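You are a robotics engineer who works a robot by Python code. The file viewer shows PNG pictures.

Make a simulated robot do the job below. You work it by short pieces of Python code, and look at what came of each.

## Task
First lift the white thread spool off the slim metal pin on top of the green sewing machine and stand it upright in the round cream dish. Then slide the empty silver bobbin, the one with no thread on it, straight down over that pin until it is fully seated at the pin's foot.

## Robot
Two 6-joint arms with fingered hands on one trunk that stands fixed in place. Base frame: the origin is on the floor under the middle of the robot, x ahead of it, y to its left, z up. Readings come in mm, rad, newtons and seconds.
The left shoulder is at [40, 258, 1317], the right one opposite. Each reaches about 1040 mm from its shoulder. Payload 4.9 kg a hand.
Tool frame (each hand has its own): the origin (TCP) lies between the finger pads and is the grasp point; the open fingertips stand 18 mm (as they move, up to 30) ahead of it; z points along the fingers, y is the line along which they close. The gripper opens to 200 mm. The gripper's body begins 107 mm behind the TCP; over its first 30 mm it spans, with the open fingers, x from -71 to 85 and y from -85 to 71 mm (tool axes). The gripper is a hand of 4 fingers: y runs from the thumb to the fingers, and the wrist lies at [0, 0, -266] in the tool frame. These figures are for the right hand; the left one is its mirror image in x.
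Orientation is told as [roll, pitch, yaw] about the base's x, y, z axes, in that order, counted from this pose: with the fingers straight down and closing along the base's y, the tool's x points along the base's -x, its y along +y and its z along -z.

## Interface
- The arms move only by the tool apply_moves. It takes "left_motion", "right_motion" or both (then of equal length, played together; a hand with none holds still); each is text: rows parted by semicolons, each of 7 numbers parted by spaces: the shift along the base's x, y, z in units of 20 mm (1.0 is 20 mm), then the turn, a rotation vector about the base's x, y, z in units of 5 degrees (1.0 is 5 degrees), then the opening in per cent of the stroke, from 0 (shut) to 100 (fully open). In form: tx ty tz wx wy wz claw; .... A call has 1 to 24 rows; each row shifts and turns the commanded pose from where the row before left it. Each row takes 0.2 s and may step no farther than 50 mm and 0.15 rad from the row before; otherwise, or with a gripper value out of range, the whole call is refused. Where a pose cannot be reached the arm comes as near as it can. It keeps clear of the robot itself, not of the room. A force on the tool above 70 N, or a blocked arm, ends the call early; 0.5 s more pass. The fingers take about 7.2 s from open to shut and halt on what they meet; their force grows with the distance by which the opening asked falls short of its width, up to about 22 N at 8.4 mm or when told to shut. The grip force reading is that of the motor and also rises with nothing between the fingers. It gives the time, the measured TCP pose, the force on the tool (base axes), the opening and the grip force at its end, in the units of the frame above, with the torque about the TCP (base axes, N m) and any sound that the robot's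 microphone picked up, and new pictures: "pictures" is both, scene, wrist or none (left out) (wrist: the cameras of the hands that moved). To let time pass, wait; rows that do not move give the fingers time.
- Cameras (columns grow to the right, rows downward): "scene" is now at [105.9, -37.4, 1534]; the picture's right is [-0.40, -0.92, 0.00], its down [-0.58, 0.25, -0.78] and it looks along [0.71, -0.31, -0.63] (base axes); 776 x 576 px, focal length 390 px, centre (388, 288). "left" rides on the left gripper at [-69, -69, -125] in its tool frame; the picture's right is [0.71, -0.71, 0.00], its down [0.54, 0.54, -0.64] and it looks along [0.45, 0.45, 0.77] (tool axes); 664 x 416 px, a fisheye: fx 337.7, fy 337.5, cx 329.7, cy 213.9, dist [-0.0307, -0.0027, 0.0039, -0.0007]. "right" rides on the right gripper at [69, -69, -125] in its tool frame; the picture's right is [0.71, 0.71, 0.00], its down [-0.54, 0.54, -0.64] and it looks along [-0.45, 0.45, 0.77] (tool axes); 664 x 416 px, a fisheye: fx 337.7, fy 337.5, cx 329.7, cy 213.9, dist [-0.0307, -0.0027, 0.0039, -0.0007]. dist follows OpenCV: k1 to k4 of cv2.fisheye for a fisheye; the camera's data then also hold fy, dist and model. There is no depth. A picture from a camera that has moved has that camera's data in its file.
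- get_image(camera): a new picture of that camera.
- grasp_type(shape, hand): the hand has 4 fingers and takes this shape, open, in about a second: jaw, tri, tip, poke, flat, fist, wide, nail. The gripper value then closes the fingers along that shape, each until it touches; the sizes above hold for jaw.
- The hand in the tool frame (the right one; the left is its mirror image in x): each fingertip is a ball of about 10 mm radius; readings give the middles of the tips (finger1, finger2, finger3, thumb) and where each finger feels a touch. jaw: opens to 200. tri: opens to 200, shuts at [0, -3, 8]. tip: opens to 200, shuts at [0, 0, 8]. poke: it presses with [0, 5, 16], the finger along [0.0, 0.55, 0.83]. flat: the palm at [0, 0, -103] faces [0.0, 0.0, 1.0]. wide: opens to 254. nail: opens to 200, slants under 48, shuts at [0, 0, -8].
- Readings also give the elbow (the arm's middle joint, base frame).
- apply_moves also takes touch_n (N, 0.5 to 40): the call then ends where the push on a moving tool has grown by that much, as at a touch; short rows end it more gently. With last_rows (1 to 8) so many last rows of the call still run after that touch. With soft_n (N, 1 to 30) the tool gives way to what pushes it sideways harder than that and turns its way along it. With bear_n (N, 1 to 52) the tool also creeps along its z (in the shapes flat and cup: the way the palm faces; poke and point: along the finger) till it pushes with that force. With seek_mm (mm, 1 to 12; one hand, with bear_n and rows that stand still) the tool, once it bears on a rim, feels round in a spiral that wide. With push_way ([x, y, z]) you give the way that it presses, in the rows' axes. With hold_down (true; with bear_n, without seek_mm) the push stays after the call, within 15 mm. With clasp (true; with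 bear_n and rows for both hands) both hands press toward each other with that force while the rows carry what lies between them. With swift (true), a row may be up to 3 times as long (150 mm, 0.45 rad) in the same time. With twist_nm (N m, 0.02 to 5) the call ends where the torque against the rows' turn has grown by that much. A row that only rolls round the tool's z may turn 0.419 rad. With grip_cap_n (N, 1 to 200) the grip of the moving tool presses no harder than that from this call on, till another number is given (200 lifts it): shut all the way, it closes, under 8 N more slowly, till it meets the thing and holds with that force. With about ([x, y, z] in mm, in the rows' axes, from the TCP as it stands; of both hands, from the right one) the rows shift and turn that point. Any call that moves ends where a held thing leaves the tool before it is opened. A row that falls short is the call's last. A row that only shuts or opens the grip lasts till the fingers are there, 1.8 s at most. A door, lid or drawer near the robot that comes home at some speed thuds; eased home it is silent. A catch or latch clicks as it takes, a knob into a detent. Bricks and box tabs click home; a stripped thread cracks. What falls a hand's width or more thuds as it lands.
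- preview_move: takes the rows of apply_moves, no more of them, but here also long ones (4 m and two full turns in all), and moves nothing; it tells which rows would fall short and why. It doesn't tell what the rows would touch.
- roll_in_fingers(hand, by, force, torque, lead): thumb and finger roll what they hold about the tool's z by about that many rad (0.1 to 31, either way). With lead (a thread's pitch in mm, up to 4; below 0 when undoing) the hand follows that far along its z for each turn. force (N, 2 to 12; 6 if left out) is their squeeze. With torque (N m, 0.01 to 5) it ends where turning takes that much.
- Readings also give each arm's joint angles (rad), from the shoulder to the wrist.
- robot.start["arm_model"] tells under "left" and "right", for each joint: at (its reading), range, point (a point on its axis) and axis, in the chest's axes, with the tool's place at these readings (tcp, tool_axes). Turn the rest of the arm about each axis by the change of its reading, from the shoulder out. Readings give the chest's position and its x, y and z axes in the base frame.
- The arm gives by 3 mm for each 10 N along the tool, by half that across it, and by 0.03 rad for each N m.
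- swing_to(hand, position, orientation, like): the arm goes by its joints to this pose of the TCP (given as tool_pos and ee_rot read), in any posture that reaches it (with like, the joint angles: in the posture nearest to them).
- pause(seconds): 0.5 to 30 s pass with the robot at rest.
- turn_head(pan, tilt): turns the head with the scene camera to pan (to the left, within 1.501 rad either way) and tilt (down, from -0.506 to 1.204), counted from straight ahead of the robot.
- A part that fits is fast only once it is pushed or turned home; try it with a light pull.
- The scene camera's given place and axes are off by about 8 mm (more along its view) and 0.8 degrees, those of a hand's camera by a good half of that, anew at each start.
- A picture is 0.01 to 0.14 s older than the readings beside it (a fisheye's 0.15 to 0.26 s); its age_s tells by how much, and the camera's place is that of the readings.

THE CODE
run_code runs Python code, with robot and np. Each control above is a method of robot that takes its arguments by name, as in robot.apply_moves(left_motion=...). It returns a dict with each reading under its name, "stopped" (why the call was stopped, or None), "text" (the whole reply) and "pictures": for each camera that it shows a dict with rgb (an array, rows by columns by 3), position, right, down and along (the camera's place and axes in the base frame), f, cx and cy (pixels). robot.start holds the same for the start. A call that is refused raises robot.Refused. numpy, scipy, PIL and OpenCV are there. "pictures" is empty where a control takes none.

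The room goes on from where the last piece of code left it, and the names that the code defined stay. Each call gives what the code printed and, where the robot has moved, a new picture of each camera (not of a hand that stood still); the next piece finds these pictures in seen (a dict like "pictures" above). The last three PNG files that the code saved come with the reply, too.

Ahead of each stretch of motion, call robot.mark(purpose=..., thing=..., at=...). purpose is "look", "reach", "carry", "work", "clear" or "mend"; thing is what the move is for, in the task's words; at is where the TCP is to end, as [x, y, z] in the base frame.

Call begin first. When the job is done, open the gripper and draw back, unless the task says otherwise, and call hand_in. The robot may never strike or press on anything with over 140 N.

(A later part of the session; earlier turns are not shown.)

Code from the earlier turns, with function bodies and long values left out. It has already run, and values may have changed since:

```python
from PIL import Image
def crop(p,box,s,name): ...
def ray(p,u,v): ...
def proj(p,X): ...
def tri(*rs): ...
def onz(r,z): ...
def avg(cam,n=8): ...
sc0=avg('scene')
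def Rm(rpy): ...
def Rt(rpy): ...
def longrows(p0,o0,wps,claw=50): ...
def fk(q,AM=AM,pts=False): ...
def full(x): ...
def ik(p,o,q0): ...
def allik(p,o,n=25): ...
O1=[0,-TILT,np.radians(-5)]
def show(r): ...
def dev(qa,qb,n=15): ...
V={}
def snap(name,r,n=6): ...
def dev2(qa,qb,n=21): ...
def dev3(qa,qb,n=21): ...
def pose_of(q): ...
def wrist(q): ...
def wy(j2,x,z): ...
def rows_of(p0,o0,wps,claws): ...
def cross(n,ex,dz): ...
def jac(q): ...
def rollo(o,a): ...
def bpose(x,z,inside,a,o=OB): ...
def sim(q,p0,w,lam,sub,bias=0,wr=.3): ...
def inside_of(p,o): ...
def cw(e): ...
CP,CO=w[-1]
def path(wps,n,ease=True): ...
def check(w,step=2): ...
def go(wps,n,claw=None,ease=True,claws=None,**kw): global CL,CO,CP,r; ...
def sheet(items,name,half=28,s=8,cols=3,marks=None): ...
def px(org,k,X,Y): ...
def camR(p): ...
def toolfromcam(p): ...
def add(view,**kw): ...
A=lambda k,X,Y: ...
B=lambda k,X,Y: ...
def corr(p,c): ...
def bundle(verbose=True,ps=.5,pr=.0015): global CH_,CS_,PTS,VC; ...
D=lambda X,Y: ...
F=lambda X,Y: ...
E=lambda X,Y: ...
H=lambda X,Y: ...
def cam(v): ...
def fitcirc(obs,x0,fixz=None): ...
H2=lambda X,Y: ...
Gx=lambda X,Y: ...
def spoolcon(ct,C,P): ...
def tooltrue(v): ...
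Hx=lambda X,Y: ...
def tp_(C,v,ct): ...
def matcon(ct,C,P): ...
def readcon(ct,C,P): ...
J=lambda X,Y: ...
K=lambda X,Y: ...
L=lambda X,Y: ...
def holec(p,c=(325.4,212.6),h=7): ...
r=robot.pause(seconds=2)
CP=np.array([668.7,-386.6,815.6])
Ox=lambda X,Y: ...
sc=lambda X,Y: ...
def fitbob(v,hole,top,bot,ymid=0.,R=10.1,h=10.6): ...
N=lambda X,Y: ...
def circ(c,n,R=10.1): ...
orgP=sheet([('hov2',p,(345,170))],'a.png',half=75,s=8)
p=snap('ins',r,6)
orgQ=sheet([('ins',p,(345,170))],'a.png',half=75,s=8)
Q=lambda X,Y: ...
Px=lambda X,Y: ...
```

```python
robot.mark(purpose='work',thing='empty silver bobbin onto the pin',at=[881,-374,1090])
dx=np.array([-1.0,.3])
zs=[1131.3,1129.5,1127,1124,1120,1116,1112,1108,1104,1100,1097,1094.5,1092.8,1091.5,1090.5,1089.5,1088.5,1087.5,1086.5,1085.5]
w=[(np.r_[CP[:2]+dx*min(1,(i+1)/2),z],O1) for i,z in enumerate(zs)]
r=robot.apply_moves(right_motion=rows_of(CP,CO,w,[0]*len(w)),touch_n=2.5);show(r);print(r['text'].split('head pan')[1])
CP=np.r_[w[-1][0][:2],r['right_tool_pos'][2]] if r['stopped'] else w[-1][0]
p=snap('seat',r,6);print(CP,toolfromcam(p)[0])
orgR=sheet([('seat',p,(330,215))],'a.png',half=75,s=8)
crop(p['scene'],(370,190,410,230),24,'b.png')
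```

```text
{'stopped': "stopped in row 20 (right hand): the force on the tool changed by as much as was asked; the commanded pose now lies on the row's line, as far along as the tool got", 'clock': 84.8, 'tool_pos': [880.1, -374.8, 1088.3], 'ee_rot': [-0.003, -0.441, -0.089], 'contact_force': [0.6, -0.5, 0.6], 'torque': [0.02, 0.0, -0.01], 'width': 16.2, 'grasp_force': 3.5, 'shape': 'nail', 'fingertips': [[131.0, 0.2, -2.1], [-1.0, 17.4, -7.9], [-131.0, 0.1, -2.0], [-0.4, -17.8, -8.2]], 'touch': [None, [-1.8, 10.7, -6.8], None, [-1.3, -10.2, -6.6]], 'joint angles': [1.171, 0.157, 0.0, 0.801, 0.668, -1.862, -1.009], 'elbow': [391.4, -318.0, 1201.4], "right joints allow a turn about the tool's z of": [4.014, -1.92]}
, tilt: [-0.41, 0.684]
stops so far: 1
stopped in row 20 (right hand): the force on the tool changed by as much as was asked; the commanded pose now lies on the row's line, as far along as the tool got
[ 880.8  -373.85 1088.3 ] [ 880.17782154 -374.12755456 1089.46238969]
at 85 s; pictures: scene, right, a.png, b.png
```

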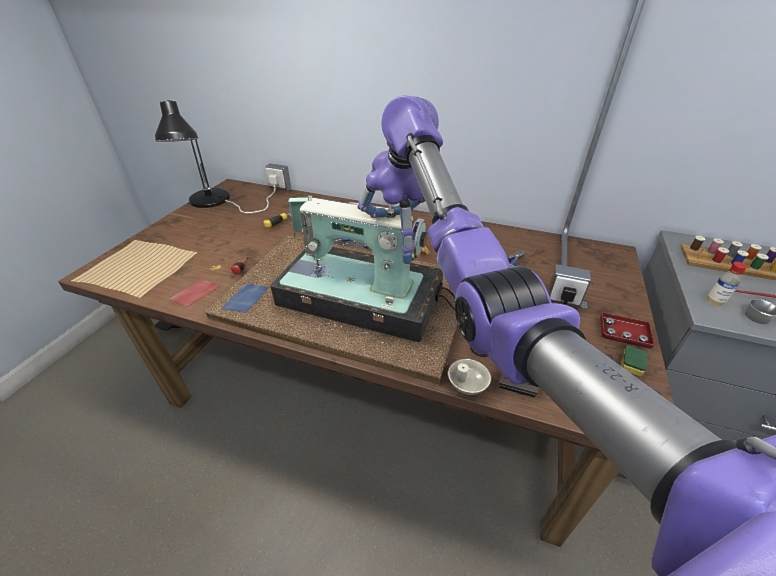

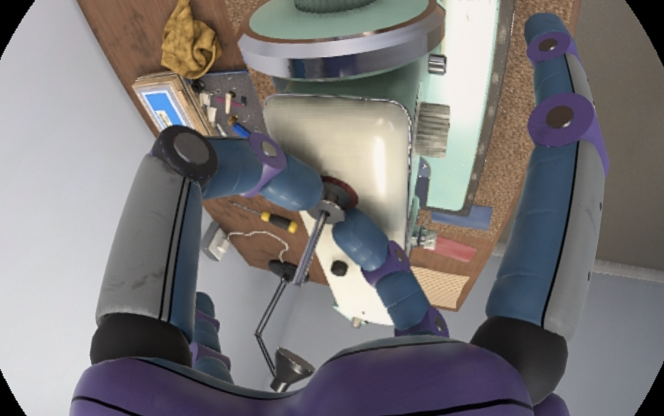

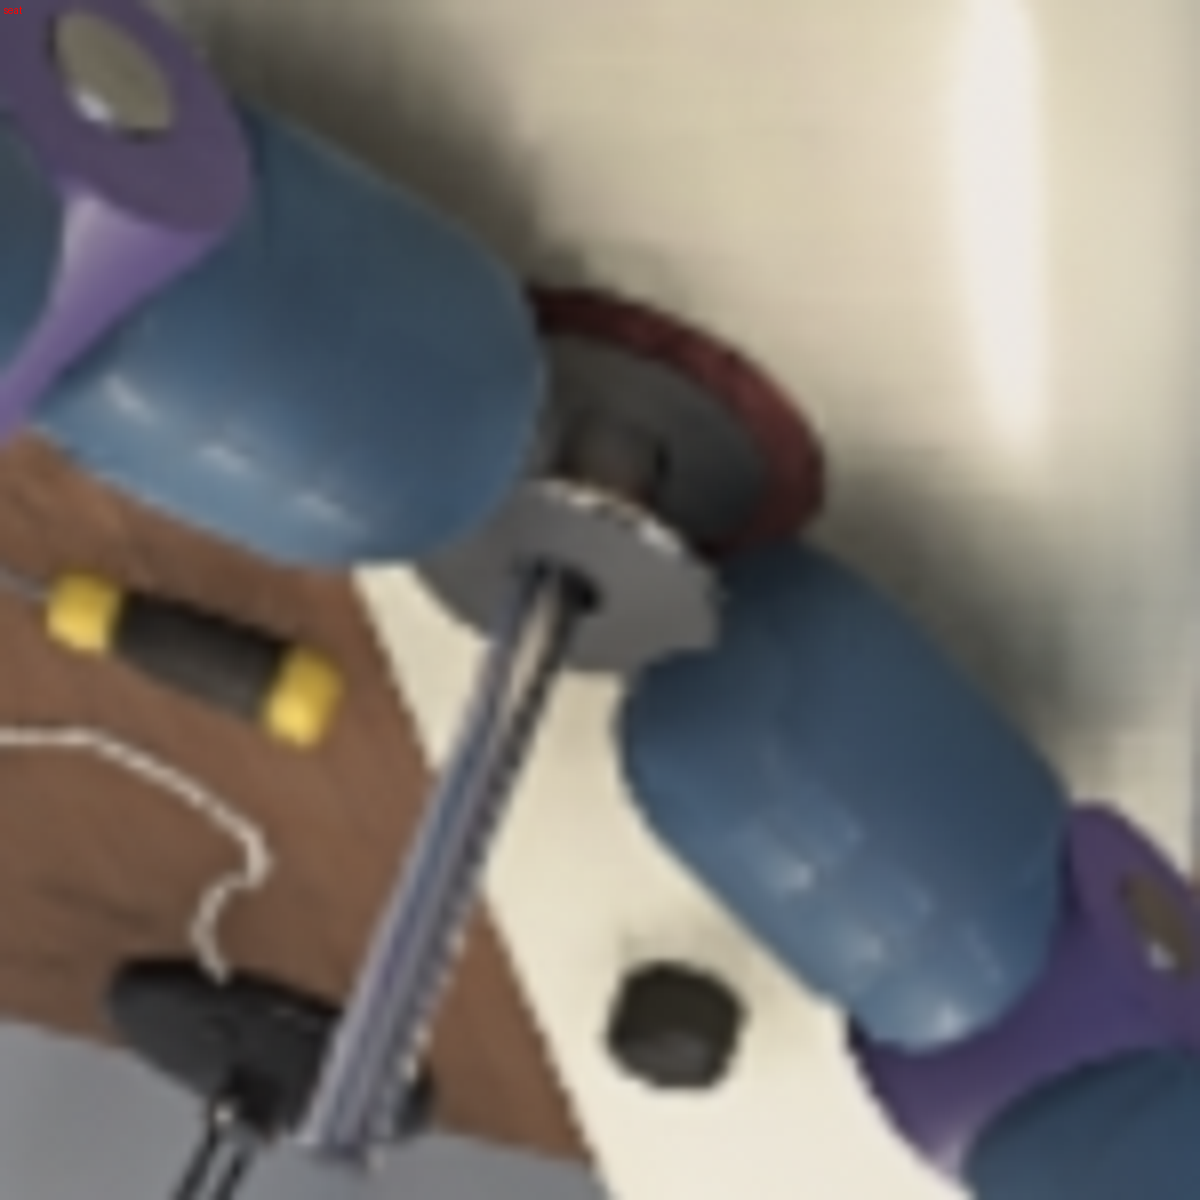

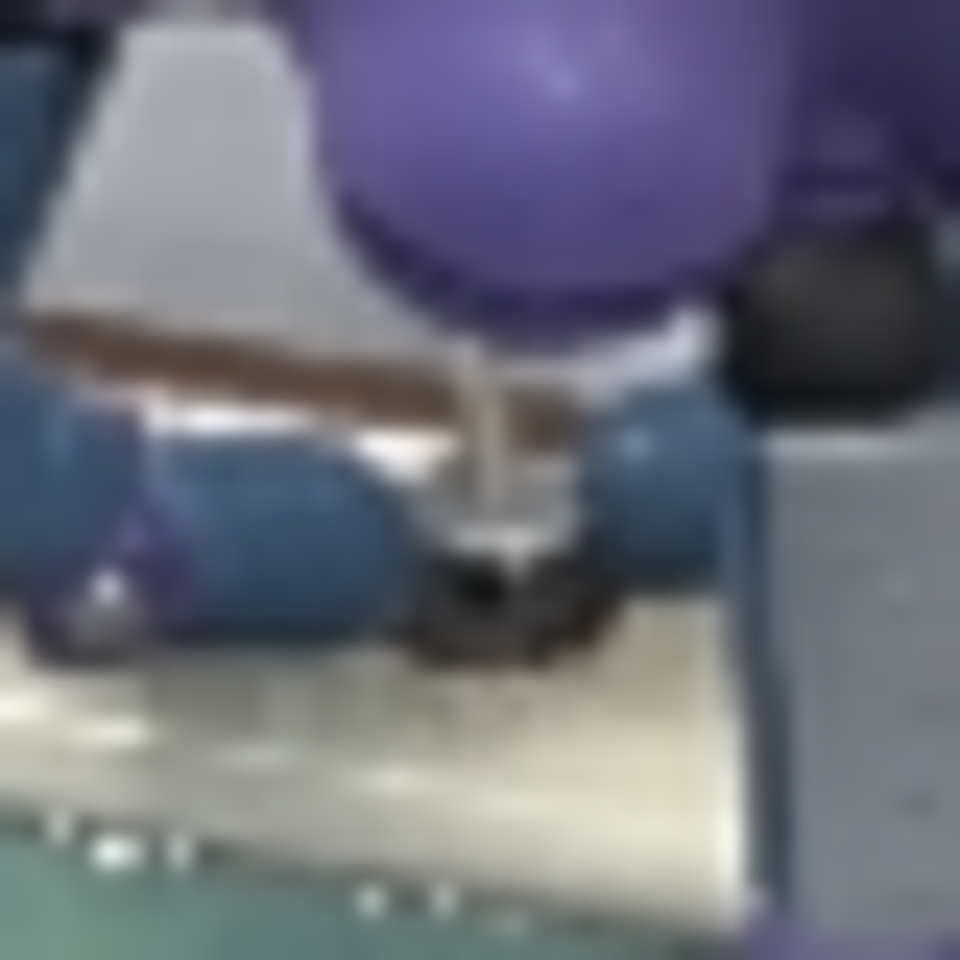

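```python
robot.mark(purpose='clear',thing='empty silver bobbin',at=[825,-385,1205])
ds=[[0,0,0],[0,0,0],[0,0,.5],[0,0,1.5],[0,0,5],[0,0,12],[0,0,22],[-1,0,35],[-4,0,50],[-11,-1,66],[-22,-3,82],[-35,-6,96],[-46,-9,107],[-53,-10.5,114],[-56,-11,117]]
w=[(CP+d,O1) for d in ds]
r=robot.apply_moves(right_motion=rows_of(CP,CO,w,[13,16,16,16,17,18,19,20,20,20,20,20,20,20,20]));show(r);print(r['text'].split('head pan')[1])
CP=w[-1][0];CL=20
p=snap('end',r,8)
c=cam('end');fz=PTS['felt']
orgS=sheet([('end',p,proj(c,fz+[0,0,20]))],'a.png',half=45,s=12)
crop(p['scene'],(370,188,410,228),22,'b.png')
crop(p['scene'],(440,350,500,405),14,'c.png')
```

```text
{'stopped': None, 'clock': 89.0, 'tool_pos': [824.6, -386.2, 1206.8], 'ee_rot': [-0.002, -0.441, -0.087], 'contact_force': [-0.3, -0.4, 0.2], 'torque': [-0.01, 0.0, -0.01], 'width': 38.8, 'grasp_force': 0.0, 'shape': 'nail', 'fingertips': [[145.3, 0.6, -12.6], [-0.7, 29.2, -6.0], [-146.1, 0.0, -12.9], [-0.8, -29.7, -7.4]], 'joint angles': [1.19, 0.201, 0.0, 1.087, 0.972, -2.332, -0.738], 'elbow': [391.3, -331.5, 1212.5], "right joints allow a turn about the tool's z of": [3.665, -2.269]}
, tilt: [-0.41, 0.684]
stops so far: 1
at 89 s; pictures: scene, right, a.png, b.png, c.png
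```

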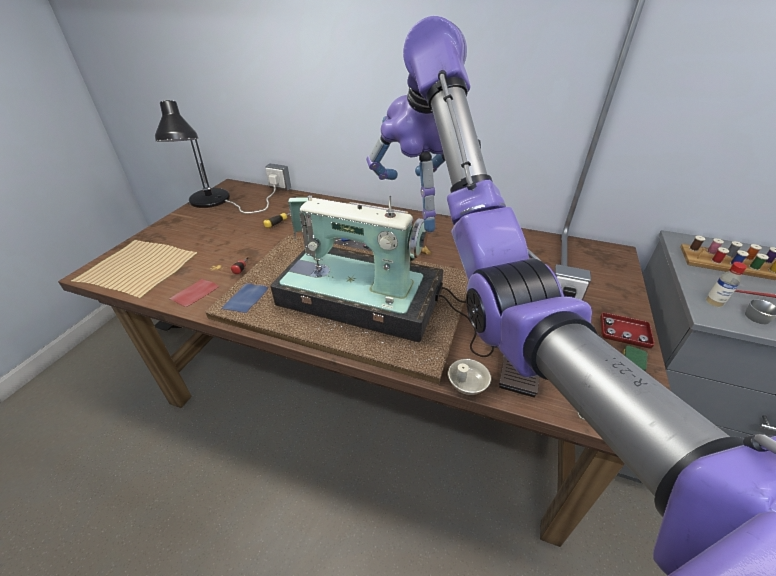

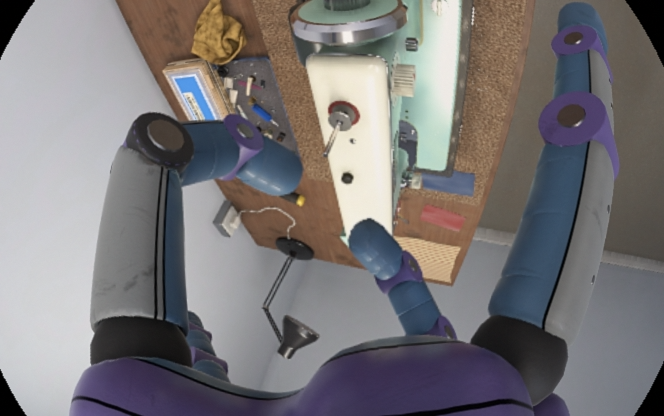

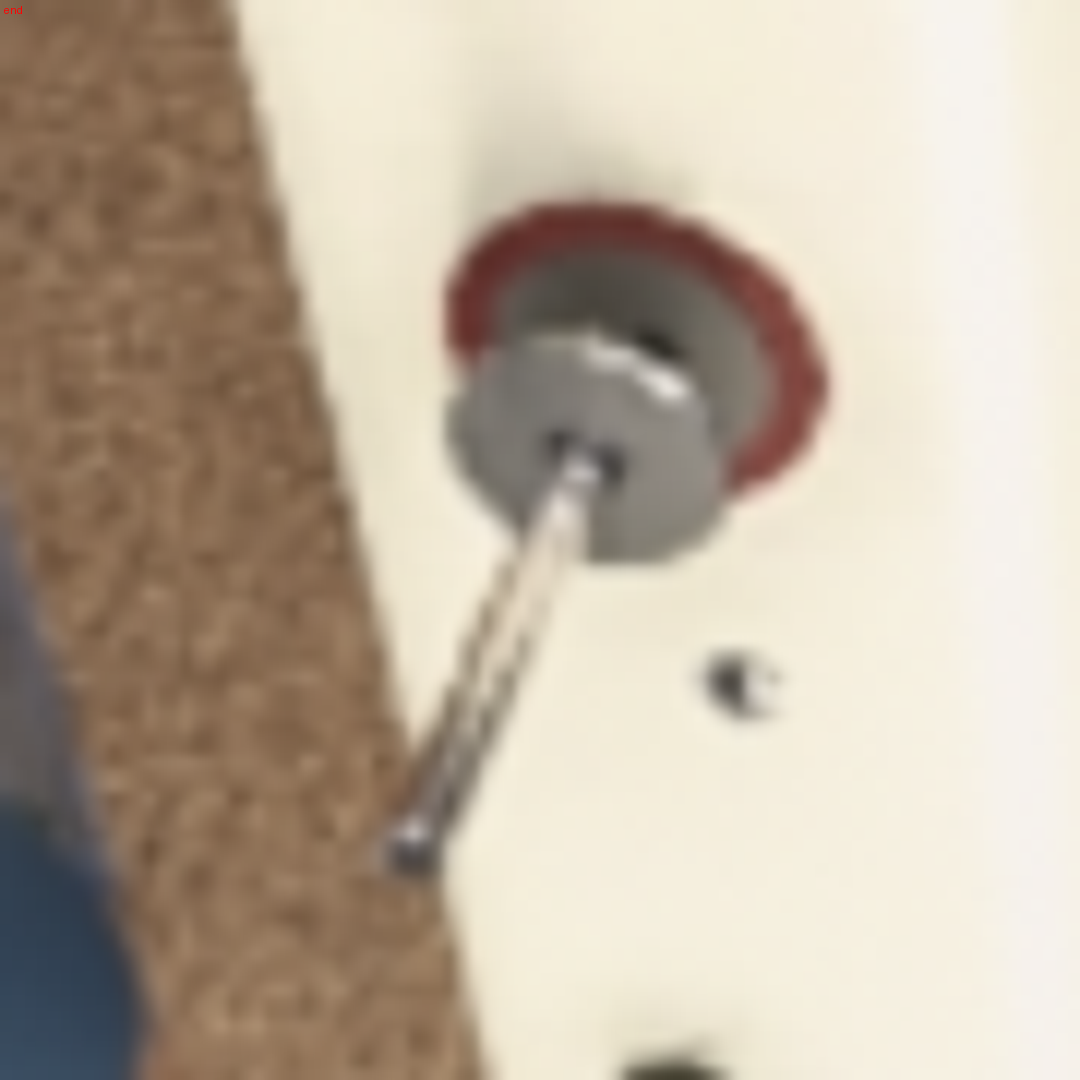

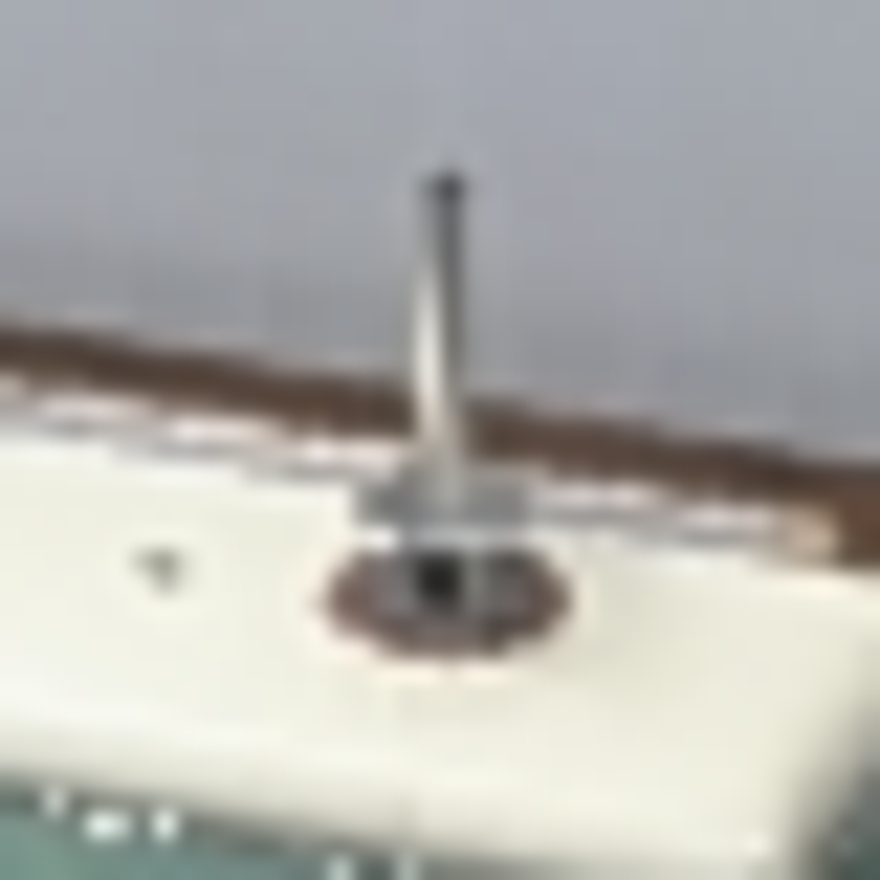

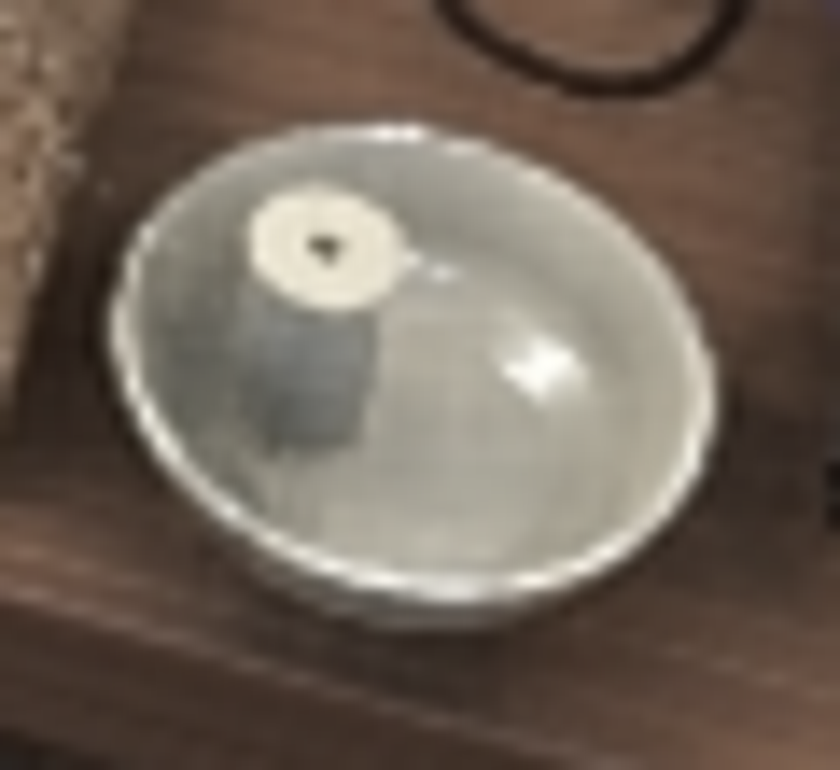

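```python
ks=['bob2','bob3','nail1','nail2','nail3','nail4','nail5','hov','hov2','ins','seat','end']
sheet([(k,V[k]['scene'],(469,377)) for k in ks],'a.png',half=25,s=6,cols=4)
ks=['dish3','bob','bob2','bob3','bob4','nail1','nail2','nail3','nail4','nail5']
sheet([(k,V[k],proj(cam(k),[579,-448,790])) for k in ks],'b.png',half=80,s=2,cols=4,marks=lambda k,p:[proj(cam(k),[579.5,-446.5,807.5])]+[proj(cam(k),q) for q in circ(np.array([579,-448.7,788.5]),np.array([0,0,1.]),50.6)]);
```

```text
at 89 s; pictures: a.png, b.png
```

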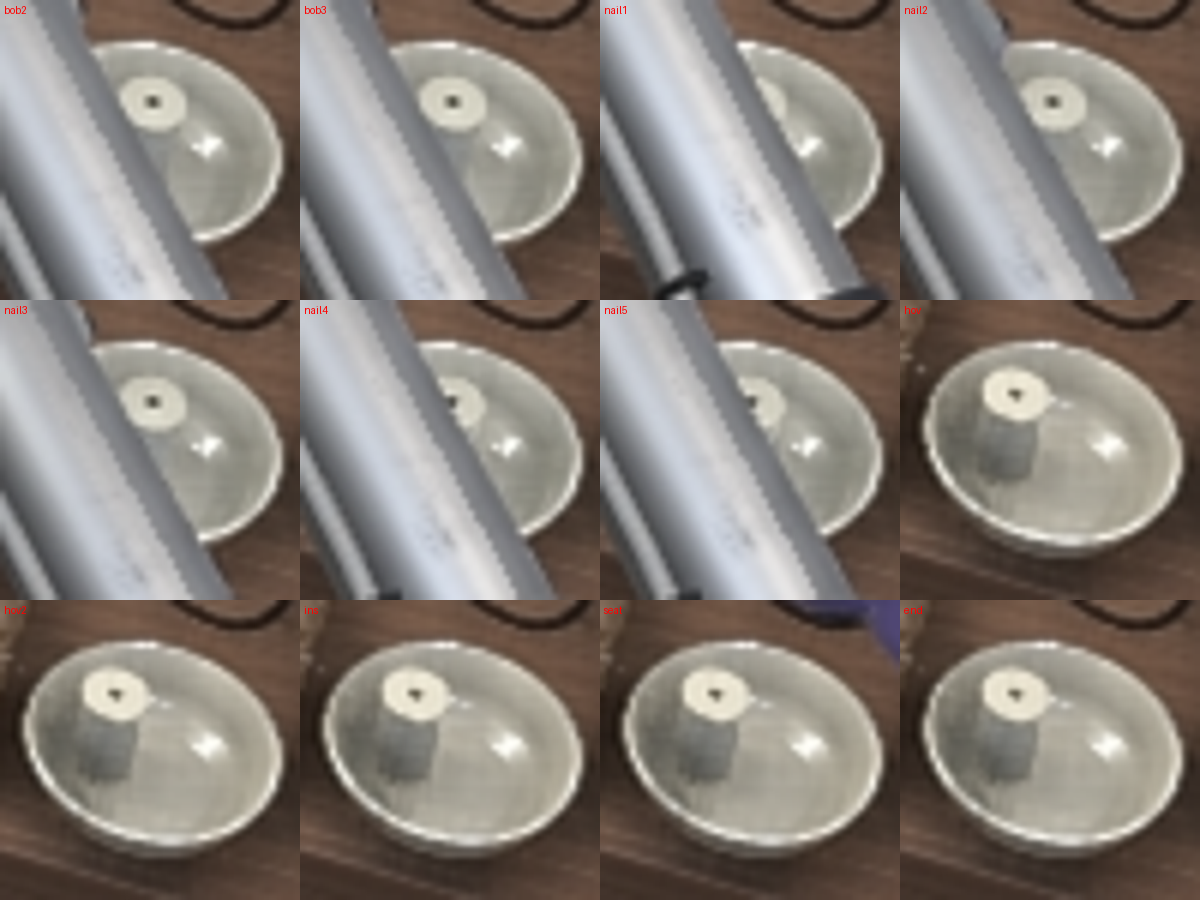

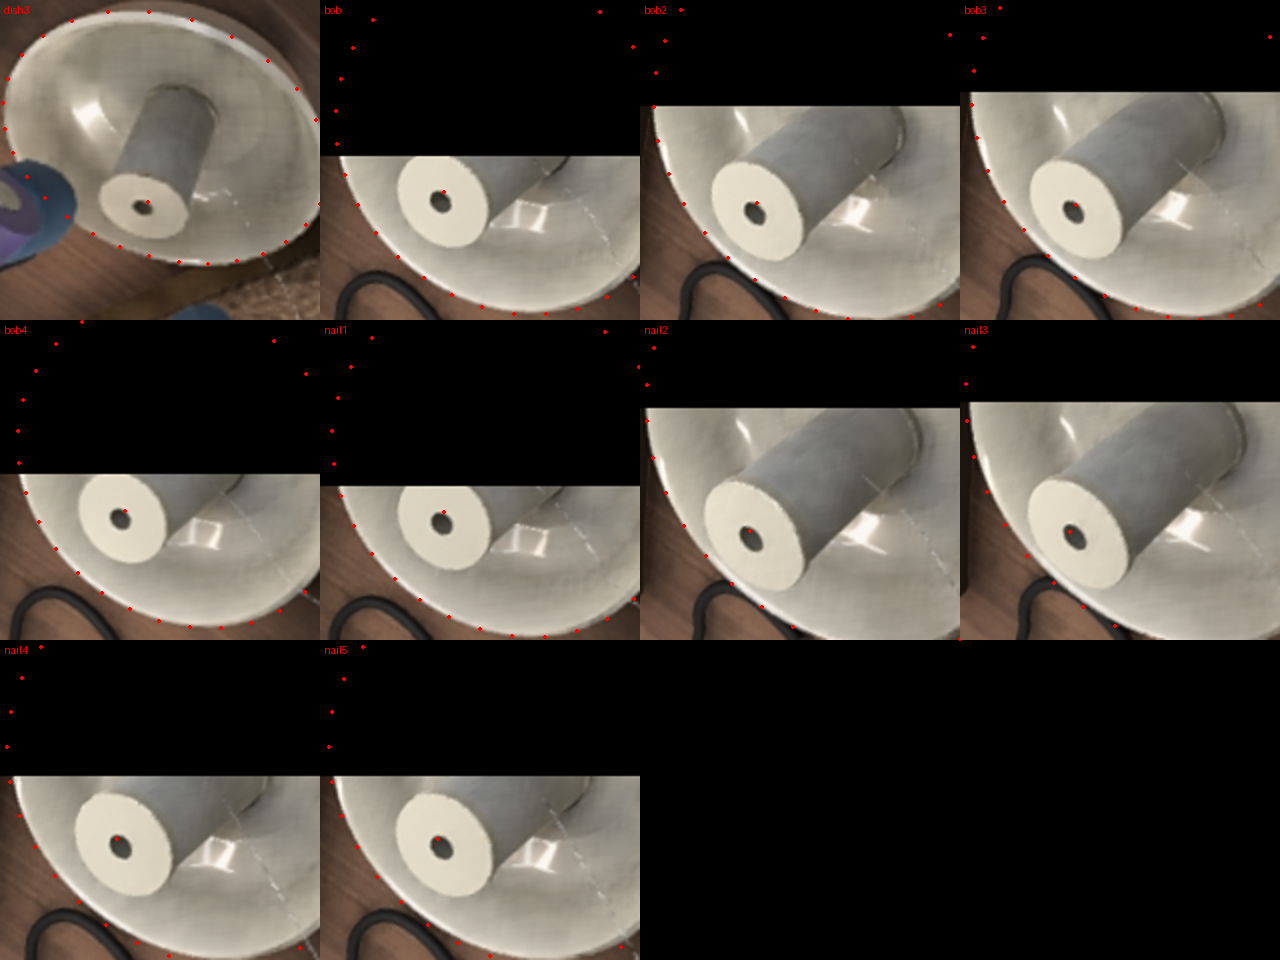

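```python
cs=cam('scene');pe=avg('scene',16)
def hc(p,c):
    g=p['rgb'].mean(2);x0,y0=int(c[0])-2,int(c[1])-2;a=g[y0:y0+5,x0:x0+5];wgt=np.clip(np.percentile(a,70)-a,0,None);yy,xx=np.mgrid[:5,:5]
    return np.array([x0+.5+(wgt*xx).sum()/wgt.sum(),y0+.5+(wgt*yy).sum()/wgt.sum()])
a=onz(ray(cs,*hc(V['nail3']['scene'],(469.5,369))),808.5);b=onz(ray(cs,*hc(pe,(463.2,367.6))),808.5);print(a,b,b-a,'from dish centre',np.linalg.norm(b[:2]-[579,-448.7]))
up=np.array([0,0,1.])
sheet([('end',pe,(467,375))],'a.png',half=24,s=20,marks=lambda k,p:[proj(cs,q) for q in circ(b,up,13.3)+circ(b-[0,0,41],up,13.3)])
dd=np.abs(pe['rgb']-sc0['rgb']).max(2);Image.fromarray(np.clip(dd*4,0,255).astype(np.uint8)).save('b.png')
Sx=lambda X,Y:px(orgS,'end',X,Y)
add('end',dot=Sx(742,686),felt=Sx(636,351),pintip=Sx(412,850));s=bundle(verbose=False,ps=.8,pr=.002)
o,d=ray(cam('end'),*Sx(588,450));f=PTS['felt'];t=(f[:2]-o[:2])@d[:2]/(d[:2]@d[:2]);print('bobbin top above felt',(o+t*d)[2]-f[2])
```

```text
[ 581.6 -448.   808.5] [ 590.6 -436.7  808.5] [ 9.  11.3  0. ] from dish centre 16.690116836020067
bobbin top above felt 10.752604213274253
at 89 s; pictures: a.png, b.png
```

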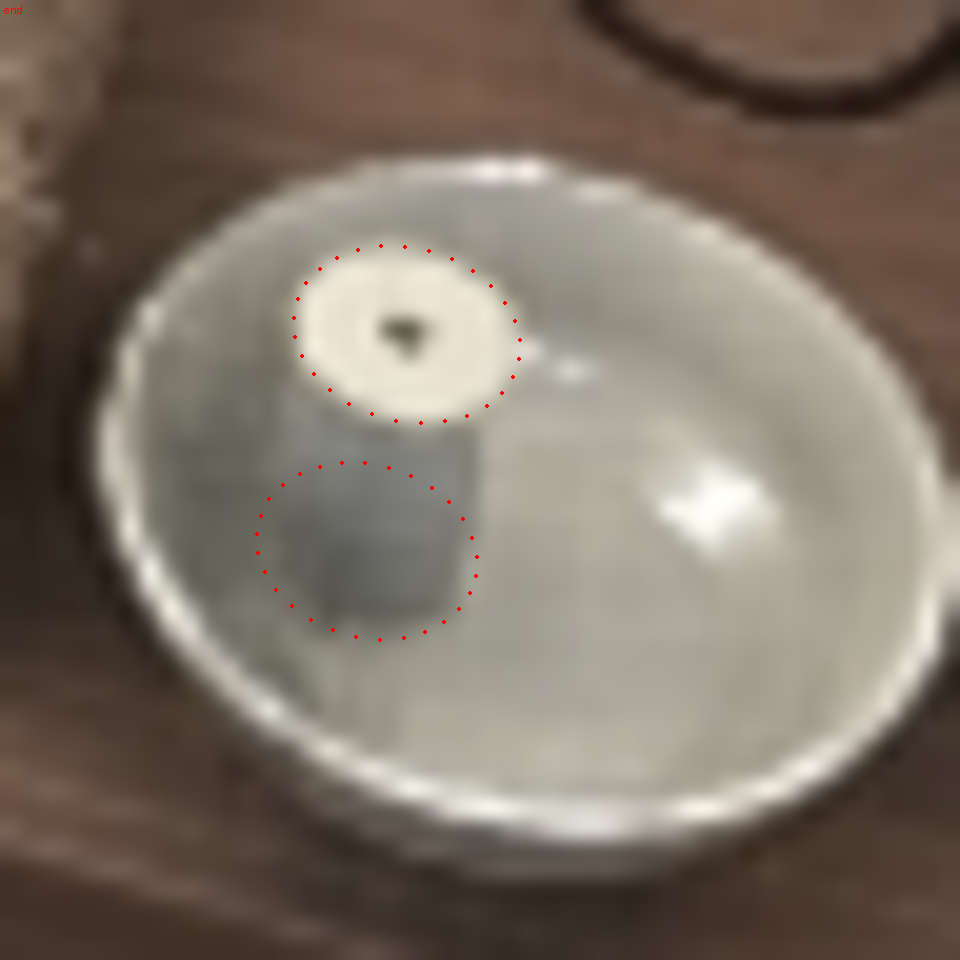

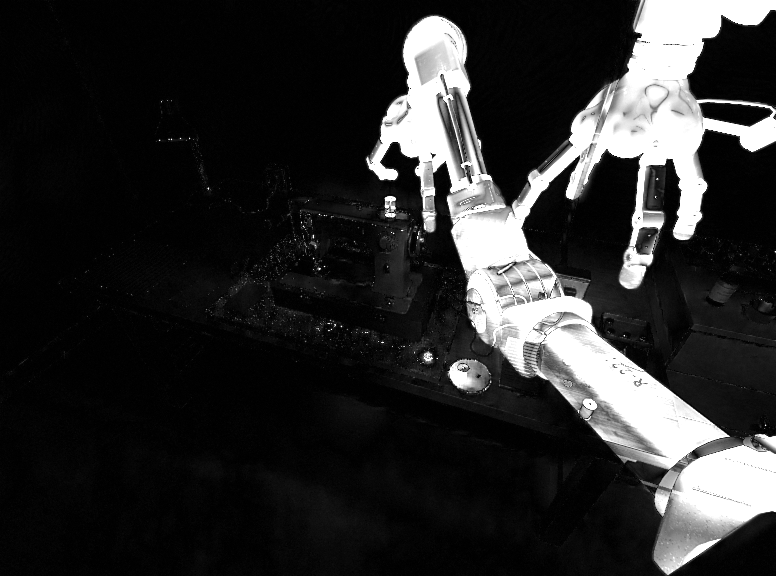

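Request:
hand_in()

```text
Handed in.
```

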